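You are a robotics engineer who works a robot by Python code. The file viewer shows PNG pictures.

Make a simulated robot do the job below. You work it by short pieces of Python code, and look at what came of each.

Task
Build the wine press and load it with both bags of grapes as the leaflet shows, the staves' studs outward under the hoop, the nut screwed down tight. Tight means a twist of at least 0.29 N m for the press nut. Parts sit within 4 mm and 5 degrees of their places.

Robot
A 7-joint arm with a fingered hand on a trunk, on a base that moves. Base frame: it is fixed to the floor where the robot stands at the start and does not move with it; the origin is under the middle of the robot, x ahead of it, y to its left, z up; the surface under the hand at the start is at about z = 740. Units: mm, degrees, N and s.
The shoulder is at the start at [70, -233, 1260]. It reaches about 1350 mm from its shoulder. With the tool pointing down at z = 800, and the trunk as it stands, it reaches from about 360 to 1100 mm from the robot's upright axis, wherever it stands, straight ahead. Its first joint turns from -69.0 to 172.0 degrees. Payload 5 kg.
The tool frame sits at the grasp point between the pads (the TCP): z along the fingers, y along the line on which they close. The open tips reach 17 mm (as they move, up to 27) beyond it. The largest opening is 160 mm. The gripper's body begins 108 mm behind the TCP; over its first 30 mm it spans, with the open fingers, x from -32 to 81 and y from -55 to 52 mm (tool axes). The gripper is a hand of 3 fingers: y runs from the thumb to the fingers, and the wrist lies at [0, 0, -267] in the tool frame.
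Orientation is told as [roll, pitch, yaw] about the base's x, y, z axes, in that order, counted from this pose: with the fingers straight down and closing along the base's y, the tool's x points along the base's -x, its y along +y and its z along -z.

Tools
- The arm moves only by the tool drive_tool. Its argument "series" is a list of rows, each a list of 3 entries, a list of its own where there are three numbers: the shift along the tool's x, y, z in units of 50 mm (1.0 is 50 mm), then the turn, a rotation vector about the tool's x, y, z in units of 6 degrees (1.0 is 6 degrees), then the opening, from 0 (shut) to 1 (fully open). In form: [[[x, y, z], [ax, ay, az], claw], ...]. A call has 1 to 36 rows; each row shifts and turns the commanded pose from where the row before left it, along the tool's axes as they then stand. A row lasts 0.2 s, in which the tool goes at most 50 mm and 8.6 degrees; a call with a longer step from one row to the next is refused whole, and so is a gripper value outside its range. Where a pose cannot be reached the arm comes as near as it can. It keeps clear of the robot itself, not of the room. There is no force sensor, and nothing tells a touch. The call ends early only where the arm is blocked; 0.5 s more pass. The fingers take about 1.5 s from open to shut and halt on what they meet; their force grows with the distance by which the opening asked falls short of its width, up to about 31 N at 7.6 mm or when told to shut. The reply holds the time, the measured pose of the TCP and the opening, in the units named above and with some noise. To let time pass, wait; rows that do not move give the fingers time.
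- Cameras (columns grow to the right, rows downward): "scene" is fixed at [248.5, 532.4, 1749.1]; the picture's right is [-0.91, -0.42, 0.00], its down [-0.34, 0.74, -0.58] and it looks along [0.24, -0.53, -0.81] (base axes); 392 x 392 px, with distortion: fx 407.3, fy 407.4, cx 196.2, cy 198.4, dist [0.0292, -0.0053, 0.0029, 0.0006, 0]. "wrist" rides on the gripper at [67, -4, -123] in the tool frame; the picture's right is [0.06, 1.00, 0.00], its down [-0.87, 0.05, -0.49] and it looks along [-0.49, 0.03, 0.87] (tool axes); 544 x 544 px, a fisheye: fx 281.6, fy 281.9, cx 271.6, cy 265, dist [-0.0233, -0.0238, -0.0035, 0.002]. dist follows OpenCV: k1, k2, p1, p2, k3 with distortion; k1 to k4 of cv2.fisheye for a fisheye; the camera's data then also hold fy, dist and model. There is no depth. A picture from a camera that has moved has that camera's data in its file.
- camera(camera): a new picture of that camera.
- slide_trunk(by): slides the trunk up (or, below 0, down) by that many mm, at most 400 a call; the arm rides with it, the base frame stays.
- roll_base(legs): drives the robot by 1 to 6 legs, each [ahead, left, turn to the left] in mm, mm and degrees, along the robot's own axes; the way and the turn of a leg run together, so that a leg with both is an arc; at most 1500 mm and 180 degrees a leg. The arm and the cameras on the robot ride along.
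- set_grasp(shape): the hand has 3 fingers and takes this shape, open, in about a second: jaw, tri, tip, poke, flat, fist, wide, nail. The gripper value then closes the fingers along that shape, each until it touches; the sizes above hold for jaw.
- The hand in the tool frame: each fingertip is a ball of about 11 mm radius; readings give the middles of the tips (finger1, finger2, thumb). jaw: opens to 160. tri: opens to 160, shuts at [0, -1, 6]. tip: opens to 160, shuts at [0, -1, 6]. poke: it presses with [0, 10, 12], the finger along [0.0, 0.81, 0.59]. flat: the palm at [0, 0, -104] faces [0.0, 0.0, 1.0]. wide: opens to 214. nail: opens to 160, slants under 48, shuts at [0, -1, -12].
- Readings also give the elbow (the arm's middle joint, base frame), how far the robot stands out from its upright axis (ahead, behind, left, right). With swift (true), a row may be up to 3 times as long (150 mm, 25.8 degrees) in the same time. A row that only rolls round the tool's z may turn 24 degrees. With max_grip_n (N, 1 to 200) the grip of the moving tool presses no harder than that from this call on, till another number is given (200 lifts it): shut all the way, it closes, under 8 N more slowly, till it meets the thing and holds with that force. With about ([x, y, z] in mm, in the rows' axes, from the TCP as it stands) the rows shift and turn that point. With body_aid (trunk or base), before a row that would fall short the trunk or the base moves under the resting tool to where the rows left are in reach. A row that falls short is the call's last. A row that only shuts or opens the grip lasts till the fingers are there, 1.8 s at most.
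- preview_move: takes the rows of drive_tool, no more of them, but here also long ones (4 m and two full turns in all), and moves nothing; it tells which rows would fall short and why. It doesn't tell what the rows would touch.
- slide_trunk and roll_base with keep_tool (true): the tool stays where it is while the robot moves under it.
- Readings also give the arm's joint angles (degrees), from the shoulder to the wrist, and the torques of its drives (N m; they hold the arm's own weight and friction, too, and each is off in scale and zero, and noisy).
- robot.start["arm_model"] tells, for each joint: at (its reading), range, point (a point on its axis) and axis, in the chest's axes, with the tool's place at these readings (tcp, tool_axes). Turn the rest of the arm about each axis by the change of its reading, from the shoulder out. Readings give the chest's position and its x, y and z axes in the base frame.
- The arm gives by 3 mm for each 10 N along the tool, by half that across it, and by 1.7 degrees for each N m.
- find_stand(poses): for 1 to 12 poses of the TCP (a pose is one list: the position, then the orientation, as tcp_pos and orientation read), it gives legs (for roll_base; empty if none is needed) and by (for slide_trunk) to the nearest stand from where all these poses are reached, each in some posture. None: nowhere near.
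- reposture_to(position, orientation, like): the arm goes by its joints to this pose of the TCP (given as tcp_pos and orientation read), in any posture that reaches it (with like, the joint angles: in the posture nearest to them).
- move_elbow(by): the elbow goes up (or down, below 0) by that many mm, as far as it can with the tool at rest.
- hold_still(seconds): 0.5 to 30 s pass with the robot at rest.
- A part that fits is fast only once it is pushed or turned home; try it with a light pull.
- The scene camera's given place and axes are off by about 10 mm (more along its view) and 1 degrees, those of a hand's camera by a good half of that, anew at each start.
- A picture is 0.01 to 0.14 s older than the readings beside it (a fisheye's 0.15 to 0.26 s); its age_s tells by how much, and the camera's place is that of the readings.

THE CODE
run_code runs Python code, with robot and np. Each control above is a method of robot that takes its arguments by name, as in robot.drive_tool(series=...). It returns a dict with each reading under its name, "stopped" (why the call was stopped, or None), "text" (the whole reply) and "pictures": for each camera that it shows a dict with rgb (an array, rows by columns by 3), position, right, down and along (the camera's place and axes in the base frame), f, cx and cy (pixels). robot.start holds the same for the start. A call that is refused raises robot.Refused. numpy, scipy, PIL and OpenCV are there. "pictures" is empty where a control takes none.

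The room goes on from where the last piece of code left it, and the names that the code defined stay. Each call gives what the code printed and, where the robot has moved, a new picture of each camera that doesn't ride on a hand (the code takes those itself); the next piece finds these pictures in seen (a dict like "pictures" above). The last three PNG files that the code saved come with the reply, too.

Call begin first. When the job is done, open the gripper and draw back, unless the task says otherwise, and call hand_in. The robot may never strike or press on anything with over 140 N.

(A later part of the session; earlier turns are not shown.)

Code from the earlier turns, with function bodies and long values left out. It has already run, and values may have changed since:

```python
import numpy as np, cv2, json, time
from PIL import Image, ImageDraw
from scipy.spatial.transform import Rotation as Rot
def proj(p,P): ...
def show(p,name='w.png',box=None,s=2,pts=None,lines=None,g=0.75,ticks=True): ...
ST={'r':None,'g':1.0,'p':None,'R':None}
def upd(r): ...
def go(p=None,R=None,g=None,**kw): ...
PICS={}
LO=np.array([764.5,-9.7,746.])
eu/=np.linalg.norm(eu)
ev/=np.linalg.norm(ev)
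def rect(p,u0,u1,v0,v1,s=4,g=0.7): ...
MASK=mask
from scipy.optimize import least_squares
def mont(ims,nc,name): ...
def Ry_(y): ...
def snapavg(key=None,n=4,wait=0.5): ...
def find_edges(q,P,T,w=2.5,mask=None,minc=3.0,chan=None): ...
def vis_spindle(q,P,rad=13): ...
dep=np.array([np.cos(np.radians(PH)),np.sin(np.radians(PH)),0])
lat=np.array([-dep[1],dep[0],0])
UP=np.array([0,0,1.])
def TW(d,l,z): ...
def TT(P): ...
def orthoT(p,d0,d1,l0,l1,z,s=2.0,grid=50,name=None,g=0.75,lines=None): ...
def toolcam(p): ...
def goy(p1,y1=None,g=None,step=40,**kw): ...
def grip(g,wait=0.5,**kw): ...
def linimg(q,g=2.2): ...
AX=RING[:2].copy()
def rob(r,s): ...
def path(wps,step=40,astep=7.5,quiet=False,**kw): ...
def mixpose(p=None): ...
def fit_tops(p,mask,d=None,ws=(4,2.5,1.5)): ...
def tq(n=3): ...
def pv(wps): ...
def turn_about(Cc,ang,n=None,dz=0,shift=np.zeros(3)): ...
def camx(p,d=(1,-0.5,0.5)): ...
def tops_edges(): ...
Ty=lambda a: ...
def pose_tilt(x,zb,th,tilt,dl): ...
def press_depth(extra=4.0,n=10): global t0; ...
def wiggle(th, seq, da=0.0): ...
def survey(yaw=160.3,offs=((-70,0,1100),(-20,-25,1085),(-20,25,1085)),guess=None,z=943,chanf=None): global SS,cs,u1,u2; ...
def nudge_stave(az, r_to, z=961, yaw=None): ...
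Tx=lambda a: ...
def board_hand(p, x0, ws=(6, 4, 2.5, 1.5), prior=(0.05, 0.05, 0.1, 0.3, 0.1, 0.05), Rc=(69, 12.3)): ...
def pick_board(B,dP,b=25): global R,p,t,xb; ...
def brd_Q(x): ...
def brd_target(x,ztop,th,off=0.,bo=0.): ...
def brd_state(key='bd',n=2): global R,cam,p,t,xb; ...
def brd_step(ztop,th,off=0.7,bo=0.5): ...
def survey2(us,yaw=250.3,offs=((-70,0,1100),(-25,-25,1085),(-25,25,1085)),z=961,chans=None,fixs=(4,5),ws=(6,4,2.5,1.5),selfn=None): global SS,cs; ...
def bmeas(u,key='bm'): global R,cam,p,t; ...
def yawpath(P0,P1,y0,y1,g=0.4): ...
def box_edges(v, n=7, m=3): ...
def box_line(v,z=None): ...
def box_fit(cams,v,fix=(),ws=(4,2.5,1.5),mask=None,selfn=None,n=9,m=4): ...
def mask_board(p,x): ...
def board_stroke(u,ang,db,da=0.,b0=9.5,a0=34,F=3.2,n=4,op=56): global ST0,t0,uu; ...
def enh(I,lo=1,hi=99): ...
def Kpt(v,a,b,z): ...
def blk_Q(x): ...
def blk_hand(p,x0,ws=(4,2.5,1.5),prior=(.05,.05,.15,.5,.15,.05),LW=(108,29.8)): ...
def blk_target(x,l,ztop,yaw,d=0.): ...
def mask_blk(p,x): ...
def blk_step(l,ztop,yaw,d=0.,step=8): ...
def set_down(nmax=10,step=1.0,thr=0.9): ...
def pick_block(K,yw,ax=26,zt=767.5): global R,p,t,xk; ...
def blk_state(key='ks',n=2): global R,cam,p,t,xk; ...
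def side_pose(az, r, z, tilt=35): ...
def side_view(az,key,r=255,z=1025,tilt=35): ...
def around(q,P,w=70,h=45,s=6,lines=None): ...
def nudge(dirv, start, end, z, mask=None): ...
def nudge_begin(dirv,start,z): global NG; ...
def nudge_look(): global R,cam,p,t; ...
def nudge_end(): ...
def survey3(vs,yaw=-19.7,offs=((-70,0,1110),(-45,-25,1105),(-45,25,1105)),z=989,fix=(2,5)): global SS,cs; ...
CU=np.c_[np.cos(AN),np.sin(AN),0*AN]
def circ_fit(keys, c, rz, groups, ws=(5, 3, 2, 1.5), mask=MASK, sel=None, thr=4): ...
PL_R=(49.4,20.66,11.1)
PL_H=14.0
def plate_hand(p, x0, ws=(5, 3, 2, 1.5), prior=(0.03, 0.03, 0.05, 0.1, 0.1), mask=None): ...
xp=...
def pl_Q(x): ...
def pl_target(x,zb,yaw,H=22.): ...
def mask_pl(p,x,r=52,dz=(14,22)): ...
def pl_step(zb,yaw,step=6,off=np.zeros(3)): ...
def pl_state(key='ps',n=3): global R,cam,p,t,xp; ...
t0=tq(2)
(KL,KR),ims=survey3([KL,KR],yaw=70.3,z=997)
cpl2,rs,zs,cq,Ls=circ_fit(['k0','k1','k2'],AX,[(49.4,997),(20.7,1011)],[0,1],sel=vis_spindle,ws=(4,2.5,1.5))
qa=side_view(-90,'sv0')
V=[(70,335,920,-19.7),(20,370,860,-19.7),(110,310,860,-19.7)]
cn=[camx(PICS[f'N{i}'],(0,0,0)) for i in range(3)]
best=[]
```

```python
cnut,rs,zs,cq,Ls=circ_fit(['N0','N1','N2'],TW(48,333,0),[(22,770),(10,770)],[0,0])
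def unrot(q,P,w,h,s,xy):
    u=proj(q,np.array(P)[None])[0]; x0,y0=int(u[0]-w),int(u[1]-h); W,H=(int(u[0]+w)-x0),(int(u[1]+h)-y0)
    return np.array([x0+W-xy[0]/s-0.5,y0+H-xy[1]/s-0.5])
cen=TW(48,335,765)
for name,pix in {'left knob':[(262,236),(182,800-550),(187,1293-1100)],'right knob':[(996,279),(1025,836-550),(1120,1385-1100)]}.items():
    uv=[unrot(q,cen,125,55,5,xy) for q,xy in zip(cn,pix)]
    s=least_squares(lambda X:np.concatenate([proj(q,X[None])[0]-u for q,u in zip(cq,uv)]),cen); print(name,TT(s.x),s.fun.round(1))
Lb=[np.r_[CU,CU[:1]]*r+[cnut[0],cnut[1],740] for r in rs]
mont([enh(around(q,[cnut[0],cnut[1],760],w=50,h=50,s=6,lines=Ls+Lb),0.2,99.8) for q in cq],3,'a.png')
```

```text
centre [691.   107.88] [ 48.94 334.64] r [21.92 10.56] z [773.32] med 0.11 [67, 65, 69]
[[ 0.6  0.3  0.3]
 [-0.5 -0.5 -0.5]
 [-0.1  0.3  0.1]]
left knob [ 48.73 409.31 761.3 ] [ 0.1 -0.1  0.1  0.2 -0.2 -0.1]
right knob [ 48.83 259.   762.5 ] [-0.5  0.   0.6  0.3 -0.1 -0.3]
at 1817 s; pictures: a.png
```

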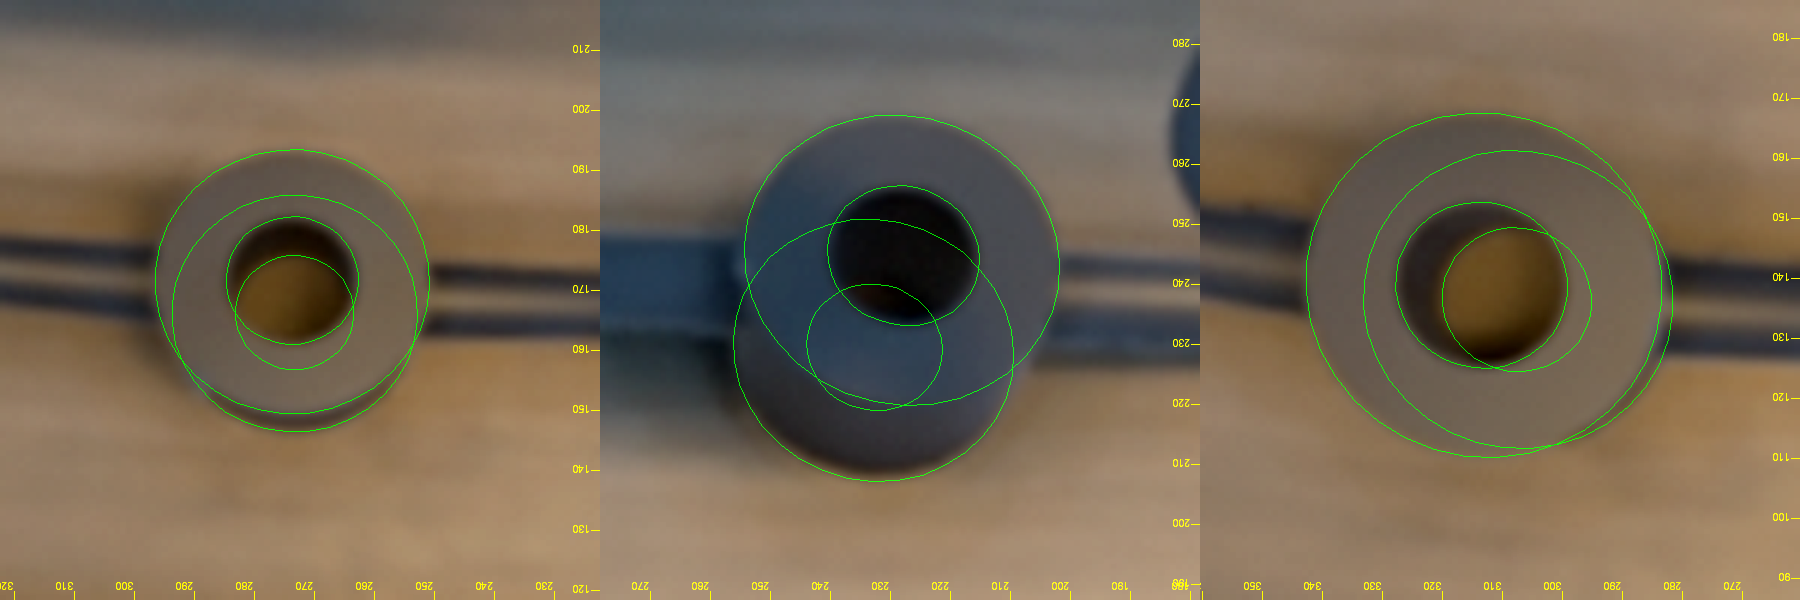

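```python
import inspect
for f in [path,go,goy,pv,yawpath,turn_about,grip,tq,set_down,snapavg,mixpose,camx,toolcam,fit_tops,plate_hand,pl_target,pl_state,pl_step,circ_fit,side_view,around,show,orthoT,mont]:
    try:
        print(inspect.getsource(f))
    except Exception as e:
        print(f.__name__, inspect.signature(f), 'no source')
r=robot.camera(camera='wrist')
print(r['text'])
```

```text
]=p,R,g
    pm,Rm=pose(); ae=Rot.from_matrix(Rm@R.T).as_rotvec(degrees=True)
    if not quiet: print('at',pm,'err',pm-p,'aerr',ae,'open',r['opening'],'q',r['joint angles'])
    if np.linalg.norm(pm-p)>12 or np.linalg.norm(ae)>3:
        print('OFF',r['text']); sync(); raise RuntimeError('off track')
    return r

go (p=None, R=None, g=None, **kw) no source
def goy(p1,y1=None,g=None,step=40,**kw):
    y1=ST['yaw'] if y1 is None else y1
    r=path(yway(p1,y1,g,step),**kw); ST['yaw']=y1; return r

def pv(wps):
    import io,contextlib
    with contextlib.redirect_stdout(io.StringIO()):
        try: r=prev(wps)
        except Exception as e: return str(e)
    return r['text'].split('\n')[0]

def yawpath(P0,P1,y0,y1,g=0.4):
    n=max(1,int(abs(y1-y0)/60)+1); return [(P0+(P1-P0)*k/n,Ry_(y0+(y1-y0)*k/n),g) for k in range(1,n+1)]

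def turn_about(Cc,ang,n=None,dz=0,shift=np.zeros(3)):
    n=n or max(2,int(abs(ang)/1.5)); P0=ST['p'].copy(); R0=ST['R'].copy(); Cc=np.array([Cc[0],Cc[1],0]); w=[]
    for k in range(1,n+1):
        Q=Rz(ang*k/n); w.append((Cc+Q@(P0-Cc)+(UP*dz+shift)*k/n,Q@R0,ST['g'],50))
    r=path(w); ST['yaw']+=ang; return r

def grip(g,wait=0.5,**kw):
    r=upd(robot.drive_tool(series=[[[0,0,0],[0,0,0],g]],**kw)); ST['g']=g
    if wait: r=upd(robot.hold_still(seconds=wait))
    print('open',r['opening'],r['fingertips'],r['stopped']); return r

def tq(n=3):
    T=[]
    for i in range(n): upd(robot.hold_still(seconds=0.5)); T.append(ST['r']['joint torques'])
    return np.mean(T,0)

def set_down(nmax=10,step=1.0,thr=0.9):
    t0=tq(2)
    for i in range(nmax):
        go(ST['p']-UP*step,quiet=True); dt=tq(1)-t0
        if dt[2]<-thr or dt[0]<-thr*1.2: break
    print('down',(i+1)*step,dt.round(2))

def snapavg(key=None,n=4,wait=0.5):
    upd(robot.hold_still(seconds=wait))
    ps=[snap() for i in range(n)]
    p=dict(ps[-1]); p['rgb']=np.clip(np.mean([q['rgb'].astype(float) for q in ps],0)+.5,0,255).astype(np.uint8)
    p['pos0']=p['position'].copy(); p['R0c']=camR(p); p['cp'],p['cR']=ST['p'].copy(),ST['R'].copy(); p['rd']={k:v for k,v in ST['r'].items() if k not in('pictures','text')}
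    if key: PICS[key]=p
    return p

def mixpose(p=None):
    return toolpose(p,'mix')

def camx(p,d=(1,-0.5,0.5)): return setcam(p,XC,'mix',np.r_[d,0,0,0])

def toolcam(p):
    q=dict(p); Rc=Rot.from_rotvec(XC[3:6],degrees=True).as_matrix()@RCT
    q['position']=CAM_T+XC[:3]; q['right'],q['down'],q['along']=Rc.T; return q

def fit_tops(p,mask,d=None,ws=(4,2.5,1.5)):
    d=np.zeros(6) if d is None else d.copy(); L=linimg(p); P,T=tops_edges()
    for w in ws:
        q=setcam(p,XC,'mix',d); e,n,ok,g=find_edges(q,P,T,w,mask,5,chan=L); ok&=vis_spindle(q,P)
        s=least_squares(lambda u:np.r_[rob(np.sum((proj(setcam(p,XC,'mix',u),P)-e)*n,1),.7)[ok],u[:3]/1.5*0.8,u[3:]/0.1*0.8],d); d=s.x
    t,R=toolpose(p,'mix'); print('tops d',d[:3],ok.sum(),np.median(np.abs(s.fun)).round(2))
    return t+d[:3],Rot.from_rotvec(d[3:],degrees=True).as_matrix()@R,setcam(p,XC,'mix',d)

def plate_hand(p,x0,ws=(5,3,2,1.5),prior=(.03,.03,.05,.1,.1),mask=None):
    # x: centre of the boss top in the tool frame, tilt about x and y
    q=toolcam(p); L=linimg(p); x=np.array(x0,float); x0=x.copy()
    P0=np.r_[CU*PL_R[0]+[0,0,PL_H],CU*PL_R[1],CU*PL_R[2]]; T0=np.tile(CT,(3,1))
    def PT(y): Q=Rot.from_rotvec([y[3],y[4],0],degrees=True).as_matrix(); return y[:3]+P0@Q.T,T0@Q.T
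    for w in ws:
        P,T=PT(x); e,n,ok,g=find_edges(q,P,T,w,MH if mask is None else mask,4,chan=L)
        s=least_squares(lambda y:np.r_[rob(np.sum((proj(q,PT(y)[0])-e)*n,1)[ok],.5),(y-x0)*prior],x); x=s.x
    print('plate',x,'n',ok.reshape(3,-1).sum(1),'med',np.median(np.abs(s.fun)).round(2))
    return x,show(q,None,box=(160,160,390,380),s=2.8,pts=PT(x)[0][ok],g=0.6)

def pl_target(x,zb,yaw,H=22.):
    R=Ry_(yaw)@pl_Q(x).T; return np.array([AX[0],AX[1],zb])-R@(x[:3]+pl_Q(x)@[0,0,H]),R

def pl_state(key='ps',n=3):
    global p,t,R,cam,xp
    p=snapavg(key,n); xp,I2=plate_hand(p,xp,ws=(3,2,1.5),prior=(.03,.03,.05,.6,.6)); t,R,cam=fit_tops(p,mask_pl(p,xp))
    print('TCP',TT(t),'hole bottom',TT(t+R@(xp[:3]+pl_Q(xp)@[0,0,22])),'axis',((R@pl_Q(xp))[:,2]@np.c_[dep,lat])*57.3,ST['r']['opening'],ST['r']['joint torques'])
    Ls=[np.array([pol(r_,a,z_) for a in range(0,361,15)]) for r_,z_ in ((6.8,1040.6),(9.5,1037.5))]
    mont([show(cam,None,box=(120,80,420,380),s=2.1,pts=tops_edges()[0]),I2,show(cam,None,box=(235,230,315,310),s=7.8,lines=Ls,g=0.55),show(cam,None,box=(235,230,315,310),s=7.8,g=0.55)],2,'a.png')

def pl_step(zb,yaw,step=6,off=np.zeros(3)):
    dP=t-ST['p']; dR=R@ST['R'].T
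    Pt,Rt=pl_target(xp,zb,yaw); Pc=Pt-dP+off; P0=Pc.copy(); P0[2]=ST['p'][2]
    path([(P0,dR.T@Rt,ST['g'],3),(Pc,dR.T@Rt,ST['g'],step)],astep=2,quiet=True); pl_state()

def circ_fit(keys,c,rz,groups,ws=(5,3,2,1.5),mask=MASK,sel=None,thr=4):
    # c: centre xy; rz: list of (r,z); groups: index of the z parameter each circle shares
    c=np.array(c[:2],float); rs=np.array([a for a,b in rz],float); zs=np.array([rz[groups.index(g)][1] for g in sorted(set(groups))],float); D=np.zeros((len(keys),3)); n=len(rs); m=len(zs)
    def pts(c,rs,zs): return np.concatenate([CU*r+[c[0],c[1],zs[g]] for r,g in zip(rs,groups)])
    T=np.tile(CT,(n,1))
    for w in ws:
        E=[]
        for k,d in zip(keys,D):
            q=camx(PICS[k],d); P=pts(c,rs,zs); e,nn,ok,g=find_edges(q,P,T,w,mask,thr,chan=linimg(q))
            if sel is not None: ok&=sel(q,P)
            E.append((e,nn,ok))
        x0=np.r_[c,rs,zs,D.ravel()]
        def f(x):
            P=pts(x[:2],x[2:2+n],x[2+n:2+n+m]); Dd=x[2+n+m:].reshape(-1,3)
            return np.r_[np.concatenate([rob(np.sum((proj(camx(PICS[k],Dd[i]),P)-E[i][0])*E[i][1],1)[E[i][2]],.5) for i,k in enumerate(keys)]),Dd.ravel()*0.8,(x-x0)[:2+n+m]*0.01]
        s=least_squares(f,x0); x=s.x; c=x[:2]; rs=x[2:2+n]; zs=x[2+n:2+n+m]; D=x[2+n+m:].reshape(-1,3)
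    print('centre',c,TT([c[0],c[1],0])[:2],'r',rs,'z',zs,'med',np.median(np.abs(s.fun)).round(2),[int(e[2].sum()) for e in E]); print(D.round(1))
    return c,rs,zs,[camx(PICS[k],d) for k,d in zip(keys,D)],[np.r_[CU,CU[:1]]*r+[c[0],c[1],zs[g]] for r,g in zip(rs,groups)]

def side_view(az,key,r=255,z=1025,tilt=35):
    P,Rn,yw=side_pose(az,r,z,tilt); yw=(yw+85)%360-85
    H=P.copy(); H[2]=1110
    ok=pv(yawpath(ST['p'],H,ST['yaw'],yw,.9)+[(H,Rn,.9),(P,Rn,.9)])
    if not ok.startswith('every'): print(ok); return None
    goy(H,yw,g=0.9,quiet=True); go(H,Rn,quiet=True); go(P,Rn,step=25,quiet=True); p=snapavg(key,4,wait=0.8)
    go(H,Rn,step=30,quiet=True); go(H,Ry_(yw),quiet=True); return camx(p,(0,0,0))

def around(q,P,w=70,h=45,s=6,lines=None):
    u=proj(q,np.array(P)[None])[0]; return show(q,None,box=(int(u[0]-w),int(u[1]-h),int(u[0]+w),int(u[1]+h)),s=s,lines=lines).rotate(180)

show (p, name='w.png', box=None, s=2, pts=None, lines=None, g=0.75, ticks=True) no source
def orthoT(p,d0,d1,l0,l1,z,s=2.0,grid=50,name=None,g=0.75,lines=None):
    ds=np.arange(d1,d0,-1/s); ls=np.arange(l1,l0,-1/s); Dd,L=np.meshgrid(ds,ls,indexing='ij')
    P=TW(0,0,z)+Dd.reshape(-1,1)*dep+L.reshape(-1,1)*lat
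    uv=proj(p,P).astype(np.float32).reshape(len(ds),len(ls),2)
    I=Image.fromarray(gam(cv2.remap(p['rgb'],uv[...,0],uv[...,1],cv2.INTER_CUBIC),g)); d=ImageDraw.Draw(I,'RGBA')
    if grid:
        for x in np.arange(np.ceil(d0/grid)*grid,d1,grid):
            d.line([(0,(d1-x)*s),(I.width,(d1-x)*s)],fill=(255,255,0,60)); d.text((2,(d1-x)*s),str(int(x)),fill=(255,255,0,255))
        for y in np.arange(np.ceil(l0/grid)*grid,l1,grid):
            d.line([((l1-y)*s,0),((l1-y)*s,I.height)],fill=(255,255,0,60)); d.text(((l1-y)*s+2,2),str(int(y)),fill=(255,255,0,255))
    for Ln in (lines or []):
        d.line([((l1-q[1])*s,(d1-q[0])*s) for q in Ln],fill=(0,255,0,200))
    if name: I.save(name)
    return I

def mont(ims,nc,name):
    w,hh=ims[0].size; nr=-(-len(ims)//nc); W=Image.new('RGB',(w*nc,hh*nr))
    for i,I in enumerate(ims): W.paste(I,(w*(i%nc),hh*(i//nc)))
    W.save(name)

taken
at 1817 s; pictures: none, as the robot has not moved
```

```python
print(list(PICS.keys())[-40:])
p=snapavg('n_now',3)
show(p,'w.png',s=1.8)
r=robot.camera(camera='scene')
Image.fromarray(r['pictures']['scene']['rgb']).resize((980,980),Image.BICUBIC).save('s.png')
print(ST['r']['text'])
import os; print(sorted(os.listdir('.'))[:80])
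```

```text
['n2', 'd1a', 'd1b', 'd1c', 'd1d', 'd1e', 'd1f', 'bd', 'bd2', 'bm', 'L0', 'L1', 'L2', 'd2a', 'd2b', 'K0', 'K1', 'K2', 'ka', 'kb', 'kc', 'kd', 'ks', 'sv0', 'P0', 'P1', 'P2', 'pa', 'pb', 'pc', 'pd', 'nl70', 'nl55', 'nl48', 'nl41', 'nl30', 'ps', 'N0', 'N1', 'N2']
t: 1818.0
tcp_pos: [741.5, 62.0, 857.7]
orientation: [0.1, -0.3, -19.7]
opening: 94.8
shape: jaw
fingertips: [[14.8, 57.8, 6.0], [-15.2, 57.6, 6.0], [0.9, -60.3, 5.1]]
joint angles: [97.4, 12.1, -123.2, 88.7, -58.4, 7.2, 95.9]
joint torques: [38.58, 0.06, 21.0, 0.38, -0.16, 0.49, -0.46]
elbow: [567.1, -264.6, 1437.4]
trunk travel left (down, up): [-774.0, 166.0]
robot x, y, heading: [-55.0, 60.6, -0.4]
stands out: [849.0, 280.0, 280.0, 416.0]
chest position: [-44.2, 56.7, 1387.6]
chest axes: [[0.9999, -0.0095, -0.0054], [0.0096, 1.0, 0.0022], [0.0054, -0.0022, 1.0]]
['.link', '.mark', '.new', '.shown', 'a.png', 'a1.png', 'a2.png', 'b.png', 'l1.png', 'l10.png', 'l2.png', 'l3.png', 'l4.png', 'l5.png', 'l6.png', 'l7.png', 'l7b.png', 'l8.png', 'l9.png', 'lib.py', 'lib2.py', 'm.png', 'm2.png', 'now.json', 'o1.png', 'o2.png', 'pics', 'printed.txt', 's.png', 'w.png']
at 1818 s; pictures: scene, w.png, s.png
```

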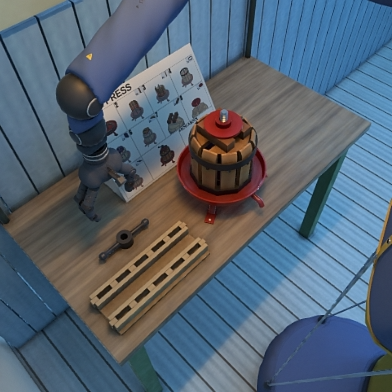

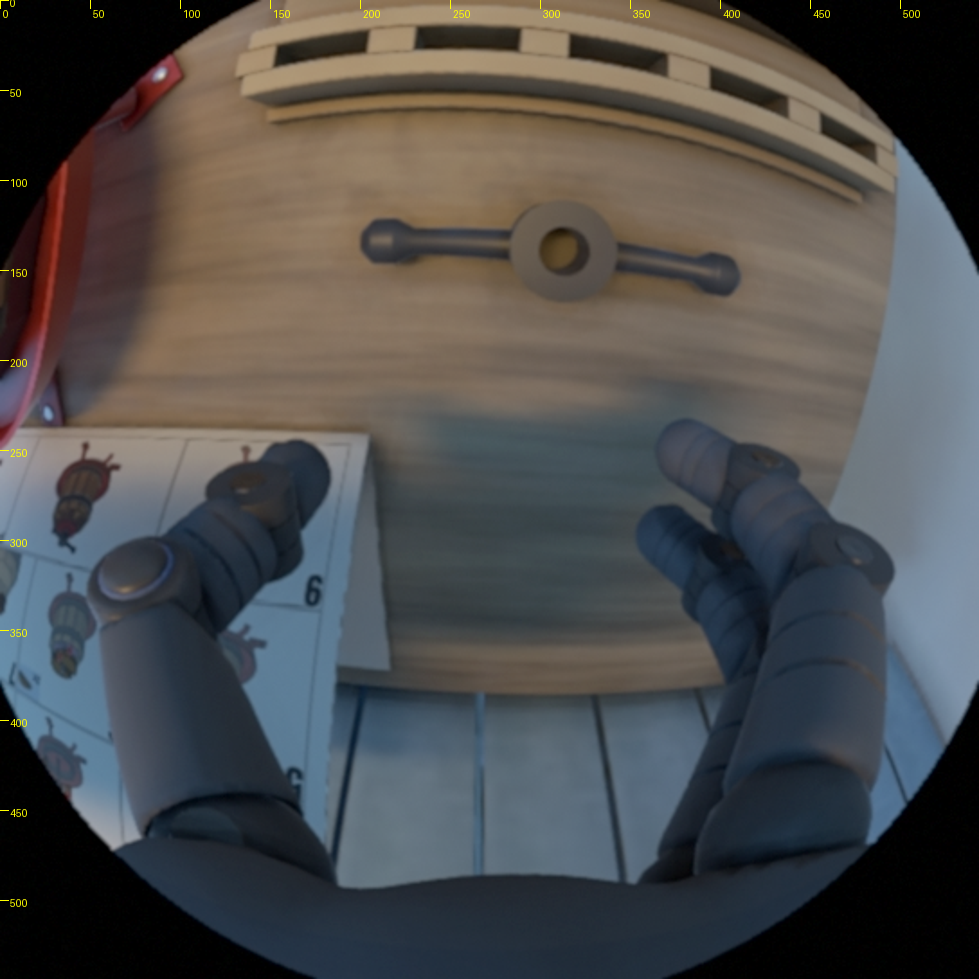

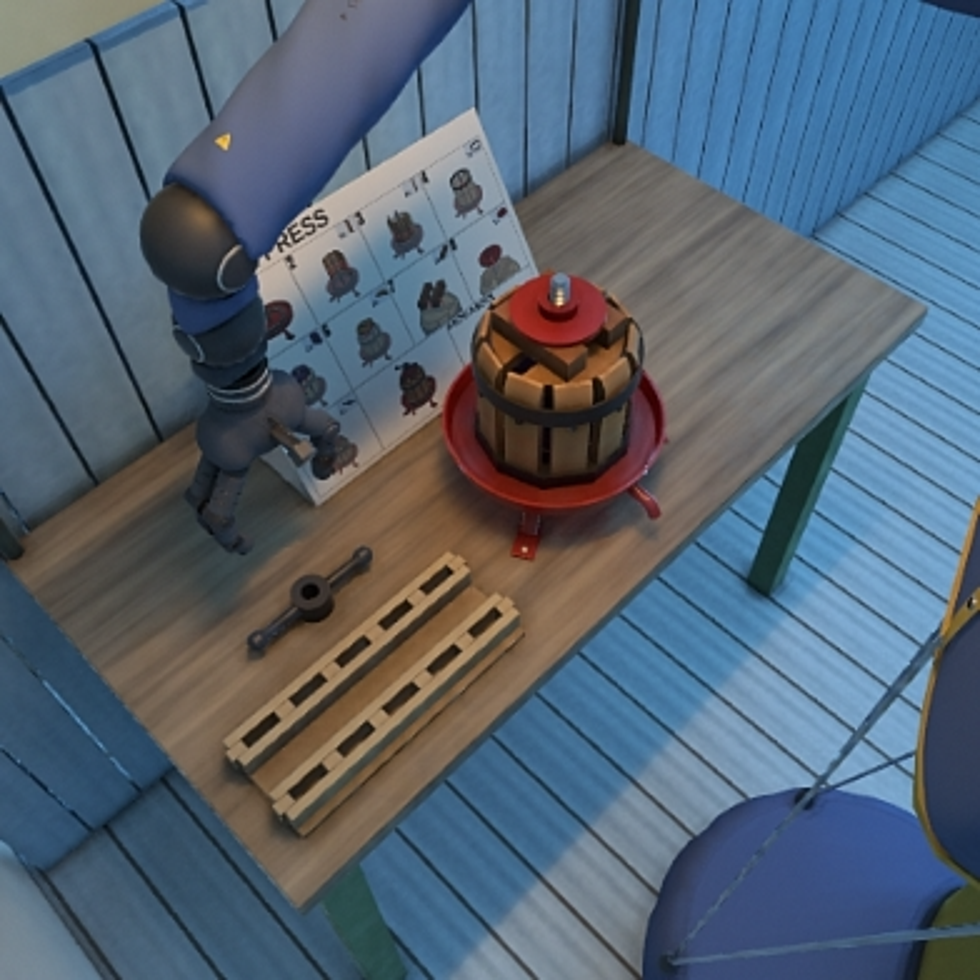

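View l9.png

```text
The path l9.png is not an absolute path, it should start with `/`. Maybe you meant /l9.png?
```

```python
import os
print(os.getcwd())
print(PL_R,PL_H,xp)
a=Image.open('l9.png'); b=Image.open('l10.png'); print(a.size,b.size)
W=Image.new('RGB',(a.width+b.width,max(a.height,b.height))); W.paste(a,(0,0)); W.paste(b,(a.width,0)); 
if W.width>1900: W=W.resize((1900,int(W.height*1900/W.width)))
W.save('a.png')
```

```text
/workdir/runs/start0
(49.4, 20.66, 11.1) 14.0 [-1.81  1.94  0.89 -0.11 -0.47]
(1035, 900) (1035, 900)
at 1818 s; pictures: a.png
```

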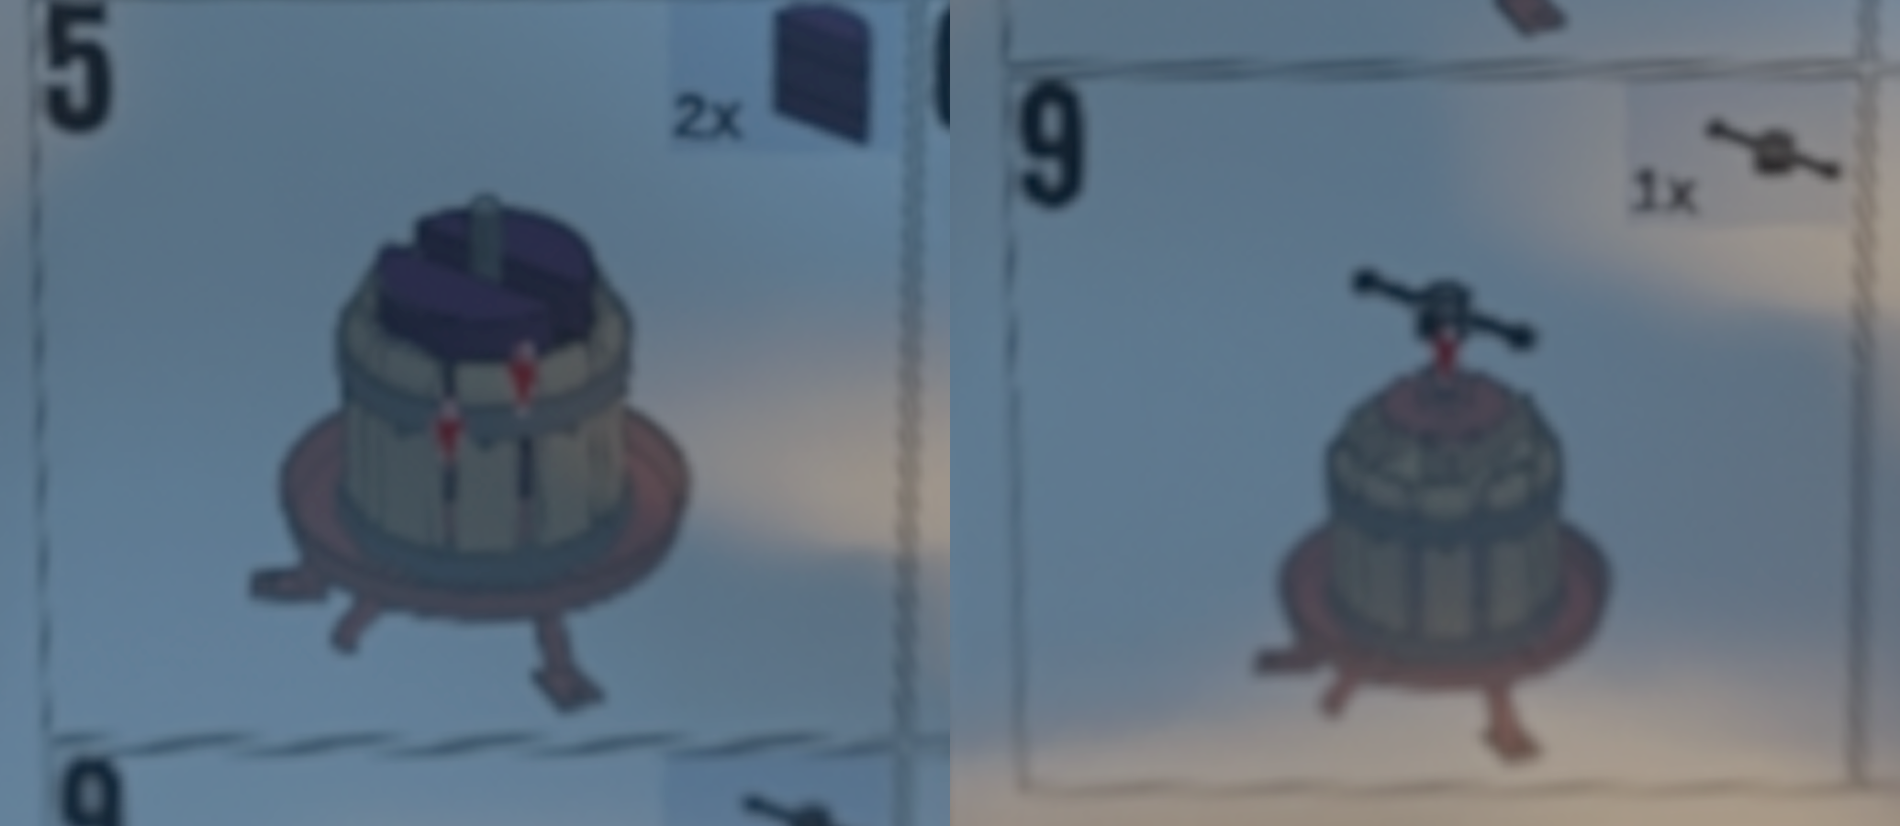

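```python
cn=np.array([cnut[0],cnut[1],0.])
print(cnut)
H=cn+UP*860
print(pv(yawpath(ST['p'],H,ST['yaw'],70.3,0.5)+[(cn+UP*764,Ry_(70.3),0.5)]))
goy(H,70.3,g=0.5)
go(cn+UP*815,step=20)
p=snapavg('na',4,wait=0.8)
q=camx(p)
Ls=[np.r_[CU,CU[:1]]*r_+cn+UP*z_ for r_,z_ in ((21.9,772),(10.5,772),(21.9,740))]
Ls.append(np.array([cn+lat*l_+UP*761 for l_ in np.linspace(-85,85,20)]))
mont([show(q,None,s=1.7,box=(0,0,544,544)),show(q,None,box=(170,90,400,320),s=4.02,lines=Ls)],2,'a.png')
```

```text
[691.   107.88]
every row is in reach
at [693.1 106.4 858. ] err [ 2.1  -1.48 -2.  ] aerr [ 0.12 -0.26  0.3 ] open 79.3 q [101.7, 7.0, -128.8, 94.4, -51.9, 8.4, 15.3]
at [693.4 104.6 813.4] err [ 2.4  -3.28 -1.6 ] aerr [ 0.25 -0.19  0.2 ] open 79.4 q [97.9, 7.0, -128.7, 92.1, -51.9, 6.0, 13.7]
at 1823 s; pictures: scene, a.png
```

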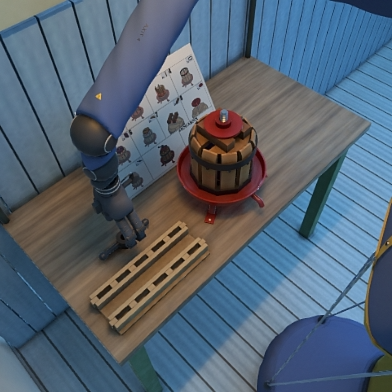

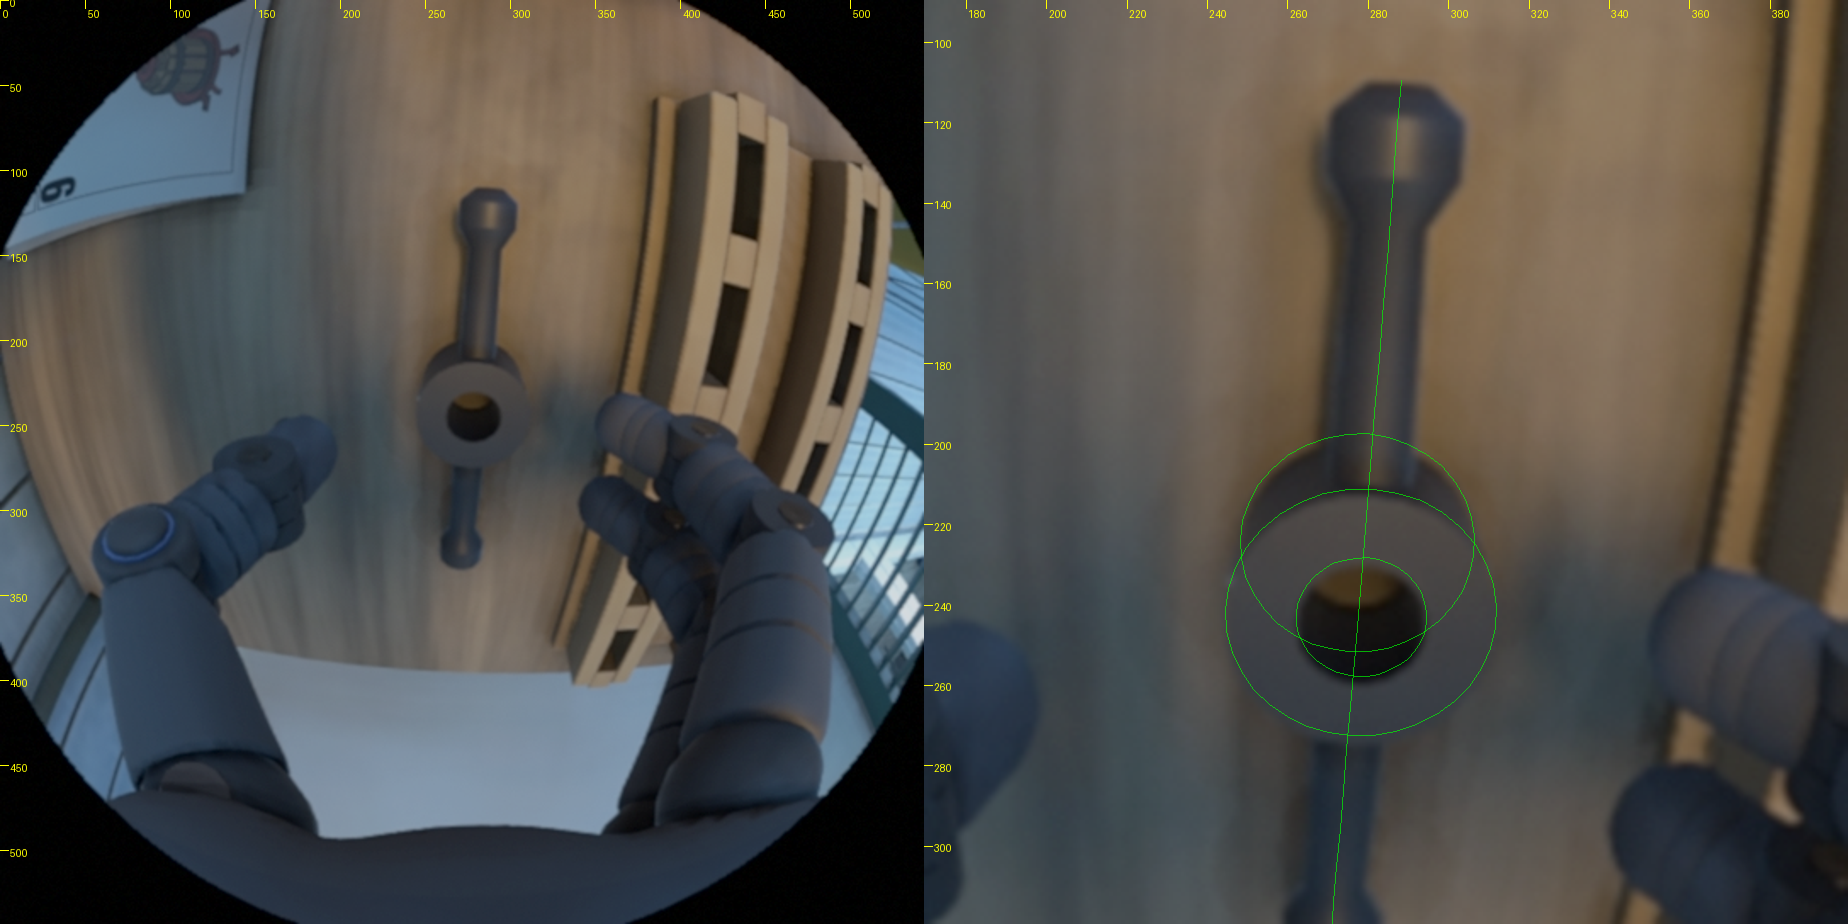

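```python
NS=dict(R=22.,Rh=10.5,H=31.,ha=11.,ra=6.,rk=9.5)
def nut_model(S):
    P=[];T=[];G=[]
    def circ(r,z,angs,g):
        a=np.radians(angs); P.append(np.c_[r*np.cos(a),r*np.sin(a),np.full(len(a),z)]); T.append(np.c_[-np.sin(a),np.cos(a),0*a]); G.extend([g]*len(a))
    circ(S['R'],0,np.r_[np.arange(22,160,5),np.arange(202,340,5)],0)
    circ(S['Rh'],0,np.arange(0,360,10),1)
    circ(S['R'],S['H'],np.r_[np.arange(28,76,5),-np.arange(28,76,5)],2)
    for sg in (1,-1):
        xs=np.r_[np.arange(34,62,3.),-np.arange(36,60,3.)]
        P.append(np.c_[xs,np.full(len(xs),sg*S['ra']),np.full(len(xs),S['ha'])]); T.append(np.tile([1.,0,0],(len(xs),1))); G.extend([3]*len(xs))
    return np.concatenate(P),np.concatenate(T),np.array(G)
def nut_Q(x): return Rot.from_rotvec([x[3],x[4],0],degrees=True).as_matrix()@Rot.from_rotvec([0,0,x[5]],degrees=True).as_matrix()
def nut_PT(x,S=None):
    P,T,G=nut_model(S or NS); Q=nut_Q(x); return x[:3]+P@Q.T,T@Q.T,G
def nut_hand(p,x0,ws=(5,3,2,1.5),prior=(.03,.03,.05,.3,.3,.05),mask=None,shape=(),thr=3,s=3.6):
    q=toolcam(p); L=linimg(p); x=np.array(x0,float); x0=x.copy(); S=dict(NS); s0=np.array([S[k] for k in shape]); y=np.r_[x,s0]
    def SS_(y): D=dict(S); D.update({k:v for k,v in zip(shape,y[6:])}); return D
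    for w in ws:
        P,T,G=nut_PT(y[:6],SS_(y)); e,n,ok,g=find_edges(q,P,T,w,MASK if mask is None else mask,thr,chan=L)
        so=least_squares(lambda y:np.r_[rob(np.sum((proj(q,nut_PT(y[:6],SS_(y))[0])-e)*n,1)[ok],.5),(y[:6]-x0)*prior,(y[6:]-s0)*0.05],y); y=so.x
    print('nut',y.round(2),'n',[int(ok[G==i].sum()) for i in range(4)],'med',np.median(np.abs(so.fun)).round(2))
    return y,show(q,None,box=(180,95,410,355),s=s,pts=nut_PT(y[:6],SS_(y))[0][ok],g=0.6)
t,R=mixpose(p); x0=np.r_[R.T@(cn+UP*771-t),0,0,0]; print(t,x0)
y,I=nut_hand(p,x0,prior=(.03,.03,.05,3,3,.05),shape=('Rh','H','ra'))
I.save('a.png')
print(t+R@y[:3])
```

```text
[693.05 104.61 812.78] [-2.23  3.13 41.79  0.    0.    0.  ]
nut [-3.25  4.3  39.76 -0.05  0.05 -1.53 10.62 33.47  7.64] n [40, 36, 20, 23] med 0.13
[690.23 109.23 773.03]
at 1823 s; pictures: a.png
```

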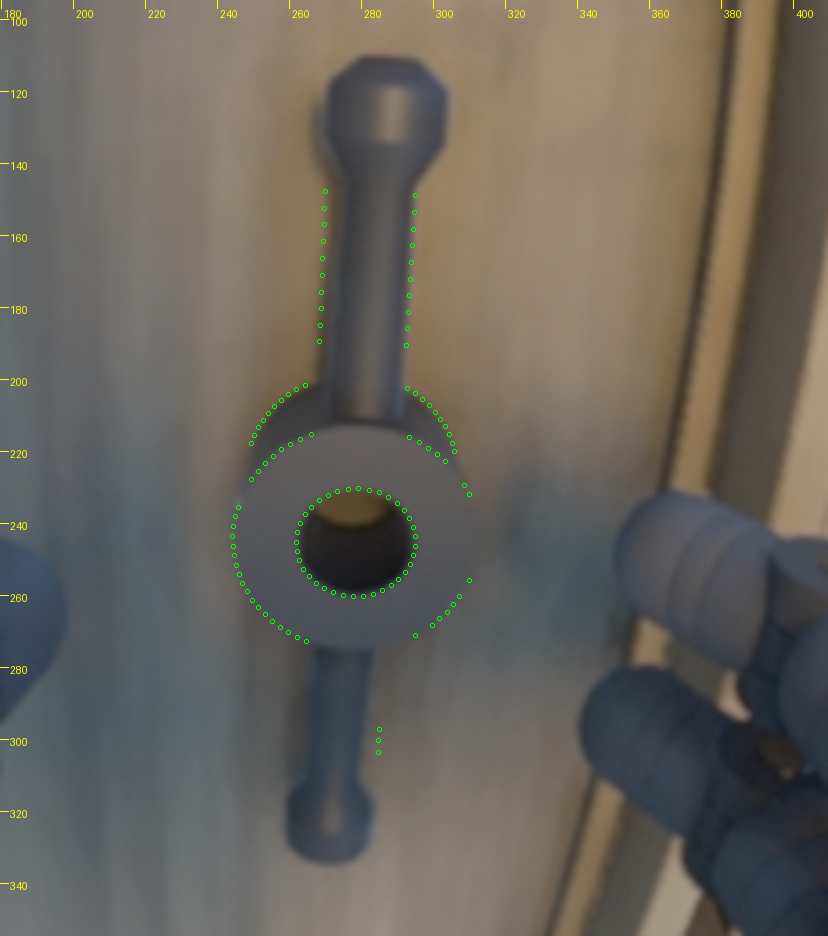

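```python
NS.update(Rh=10.55,H=33.,ra=6.3)
xn=y[:6].copy(); xn[5]=0
d=ST['R']@np.r_[xn[0]+1.5,xn[1]-1.8,0]
go(ST['p']+d-UP*27,g=0.42,step=10)
p=snapavg('nb',4,wait=0.8)
x0=np.r_[-1.5,1.8,xn[2]-27,0,0,0]
xn,I=nut_hand(p,x0,ws=(4,2.5,1.5),prior=(.03,.03,.05,3,3,.3))
I.save('a.png'); print(mixpose(p)[0], ST['r']['fingertips'])
```

```text
at [692.5 108.4 786.4] err [ 3.26 -1.97 -1.6 ] aerr [ 0.25 -0.19  0.2 ] open 67.2 q [95.6, 6.2, -129.2, 90.3, -51.2, 4.9, 13.1]
nut [-0.57  2.12 12.46 -0.02  0.06  0.25] n [26, 36, 20, 23] med 0.17
[692.48 108.44 785.43] [[15.2, 44.1, 5.8], [-14.9, 44.4, 6.3], [-0.1, -44.8, 4.6]]
at 1825 s; pictures: scene, a.png
```

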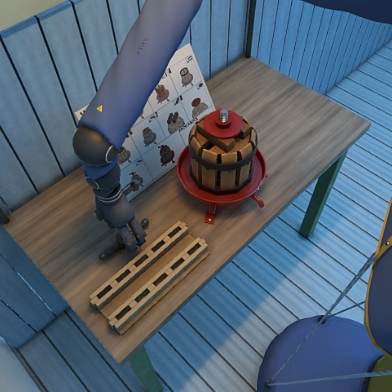

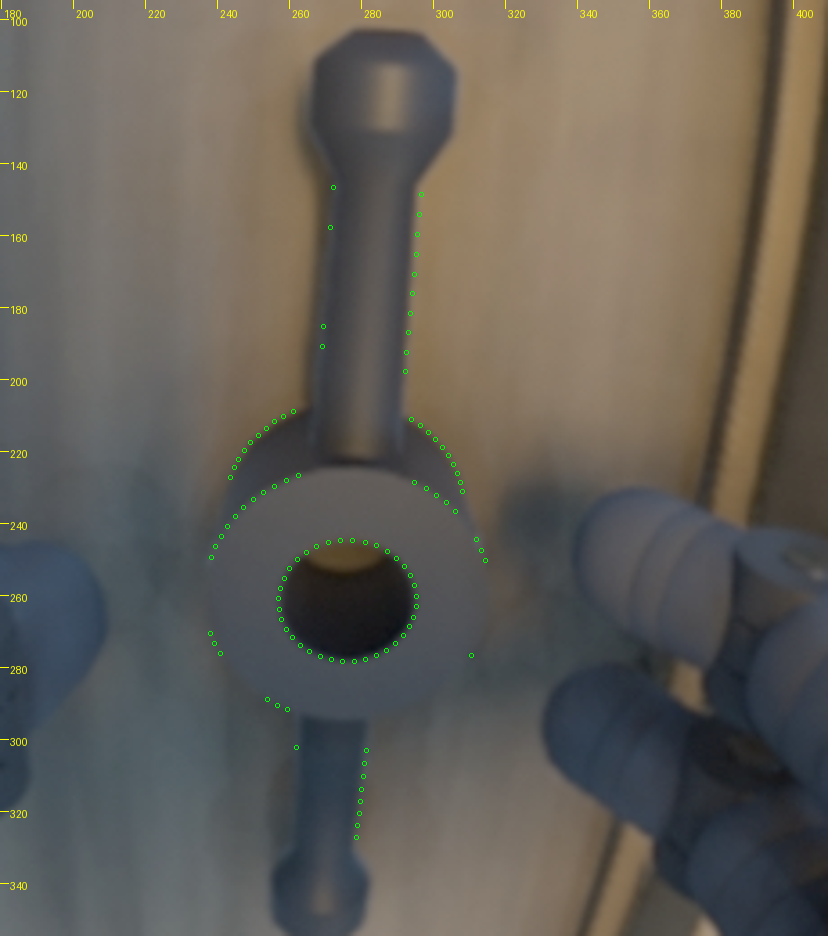

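```python
go(ST['p']-UP*20,step=7)
p=snapavg('nc',3,wait=0.5)
xn,I0=nut_hand(p,xn+[0,0,-20,0,0,0],ws=(4,2.5,1.5),prior=(.03,.03,.05,3,3,.3))
print(tq(2))
for mm in (55,48,44,40,36):
    grip(mm/160,0.5,max_grip_n=200)
p=snapavg('nd',3,wait=0.5)
xn,I=nut_hand(p,xn,ws=(4,2.5,1.5),prior=(.03,.03,.05,1,1,.3))
print(tq(2))
mont([I0,I],2,'a.png')
```

```text
at [692.3 108.6 766.2] err [ 3.06 -1.77 -1.8 ] aerr [ 0.25 -0.19  0.2 ] open 67.3 q [90.2, 6.9, -126.6, 86.9, -53.3, 1.6, 9.7]
nut [-1.38  2.03 -7.45 -0.07  0.12  0.12] n [38, 36, 20, 24] med 0.16
[37.47 -0.59 19.73  1.5  -0.24  0.48 -0.47]
open 55.7 [[15.5, 38.0, 5.3], [-15.2, 38.1, 6.0], [0.3, -40.0, 5.9]] None
open 46.6 [[14.0, 33.5, 7.2], [-15.0, 34.0, 5.7], [0.3, -36.5, 4.8]] None
open 43.8 [[14.9, 32.3, 6.1], [-15.3, 33.3, 6.0], [-0.2, -33.8, 5.1]] None
open 39.5 [[15.2, 30.0, 6.4], [-14.8, 29.3, 5.8], [0.8, -32.6, 4.3]] None
open 35.8 [[15.2, 28.9, 5.8], [-15.3, 29.5, 5.5], [0.4, -29.5, 4.7]] None
nut [-1.44  2.62 -7.23  0.    0.25  0.23] n [48, 36, 18, 24] med 0.15
[37.16 -0.54 19.9   1.65 -0.15  0.61 -0.48]
at 1836 s; pictures: scene, a.png
```

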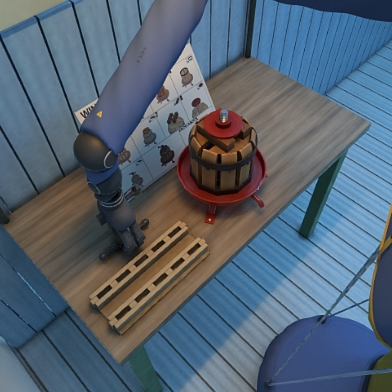

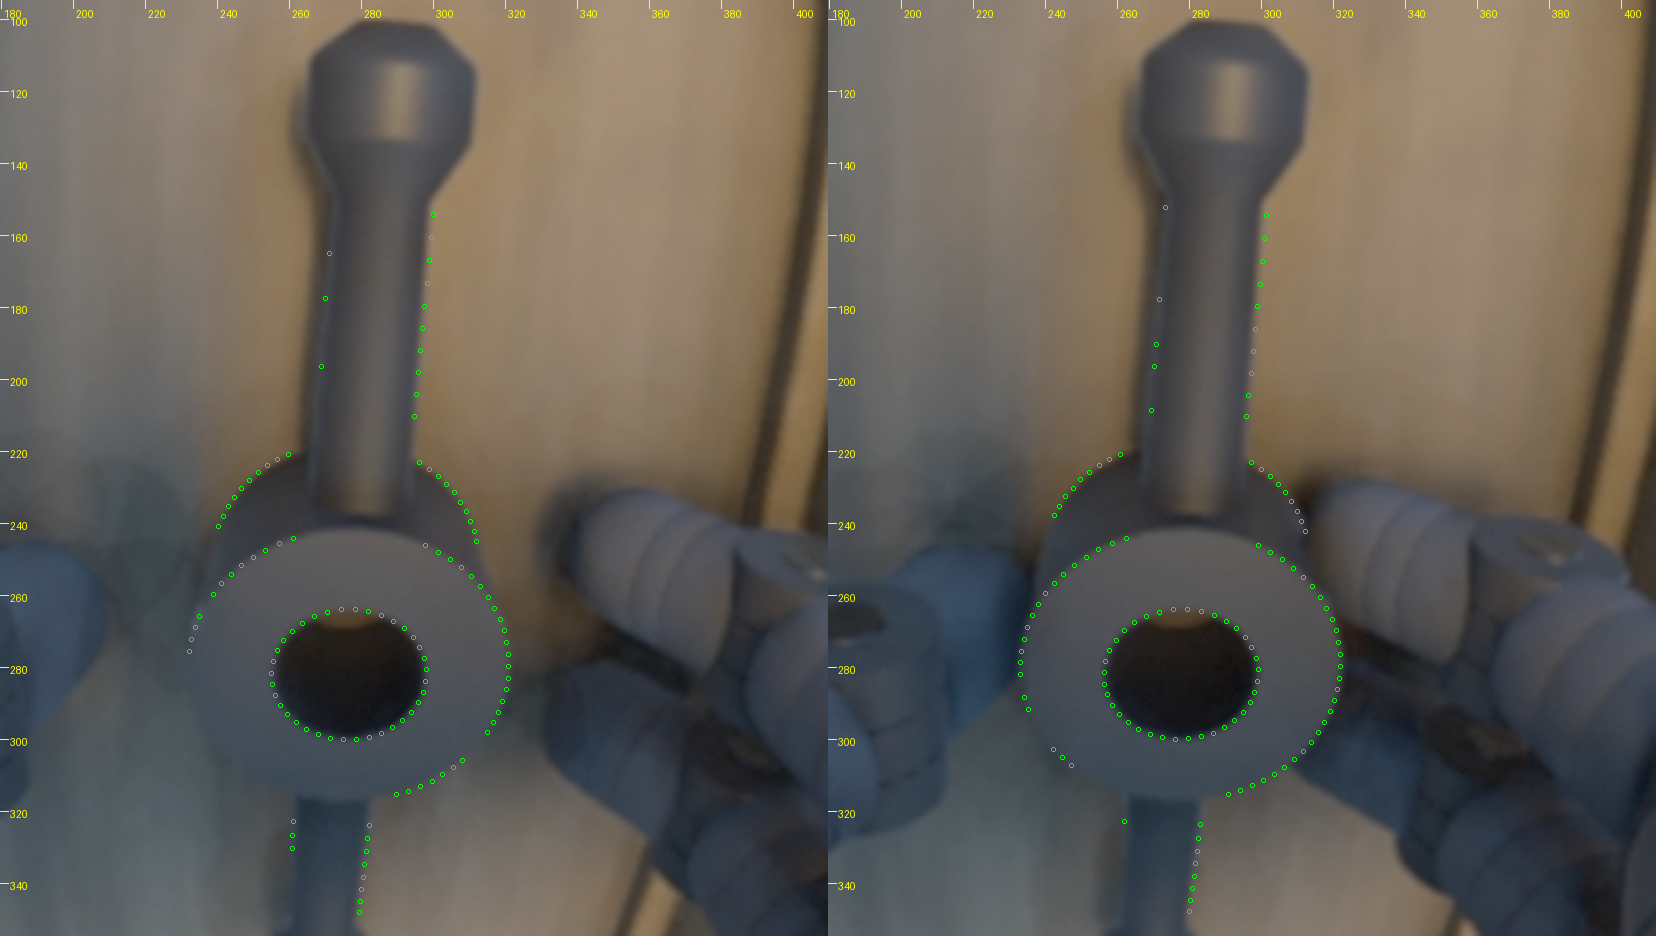

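```python
for mm in (32,28):
    grip(mm/160,0.5)
    print([upd(robot.hold_still(seconds=0.5))['opening'] for i in range(2)])
p=snapavg('nd',3,wait=0.5)
xn,I=nut_hand(p,xn,ws=(4,2.5,1.5),prior=(.03,.03,.05,1,1,.3))
print(tq(2))
mont([I0,I],2,'a.png')
```

```text
open 32.9 [[15.0, 26.7, 5.2], [-15.2, 26.7, 5.7], [-0.1, -27.7, 4.9]] None
[33.4, 33.7]
open 31.9 [[16.2, 26.1, 6.4], [-14.8, 26.3, 6.0], [0.3, -28.0, 4.8]] None
[32.5, 32.4]
nut [-1.44  2.72 -7.58  0.15  0.16  0.13] n [40, 36, 13, 25] med 0.18
[37.57 -0.79 20.43  2.   -0.01  0.66 -0.47]
at 1842 s; pictures: scene, a.png
```

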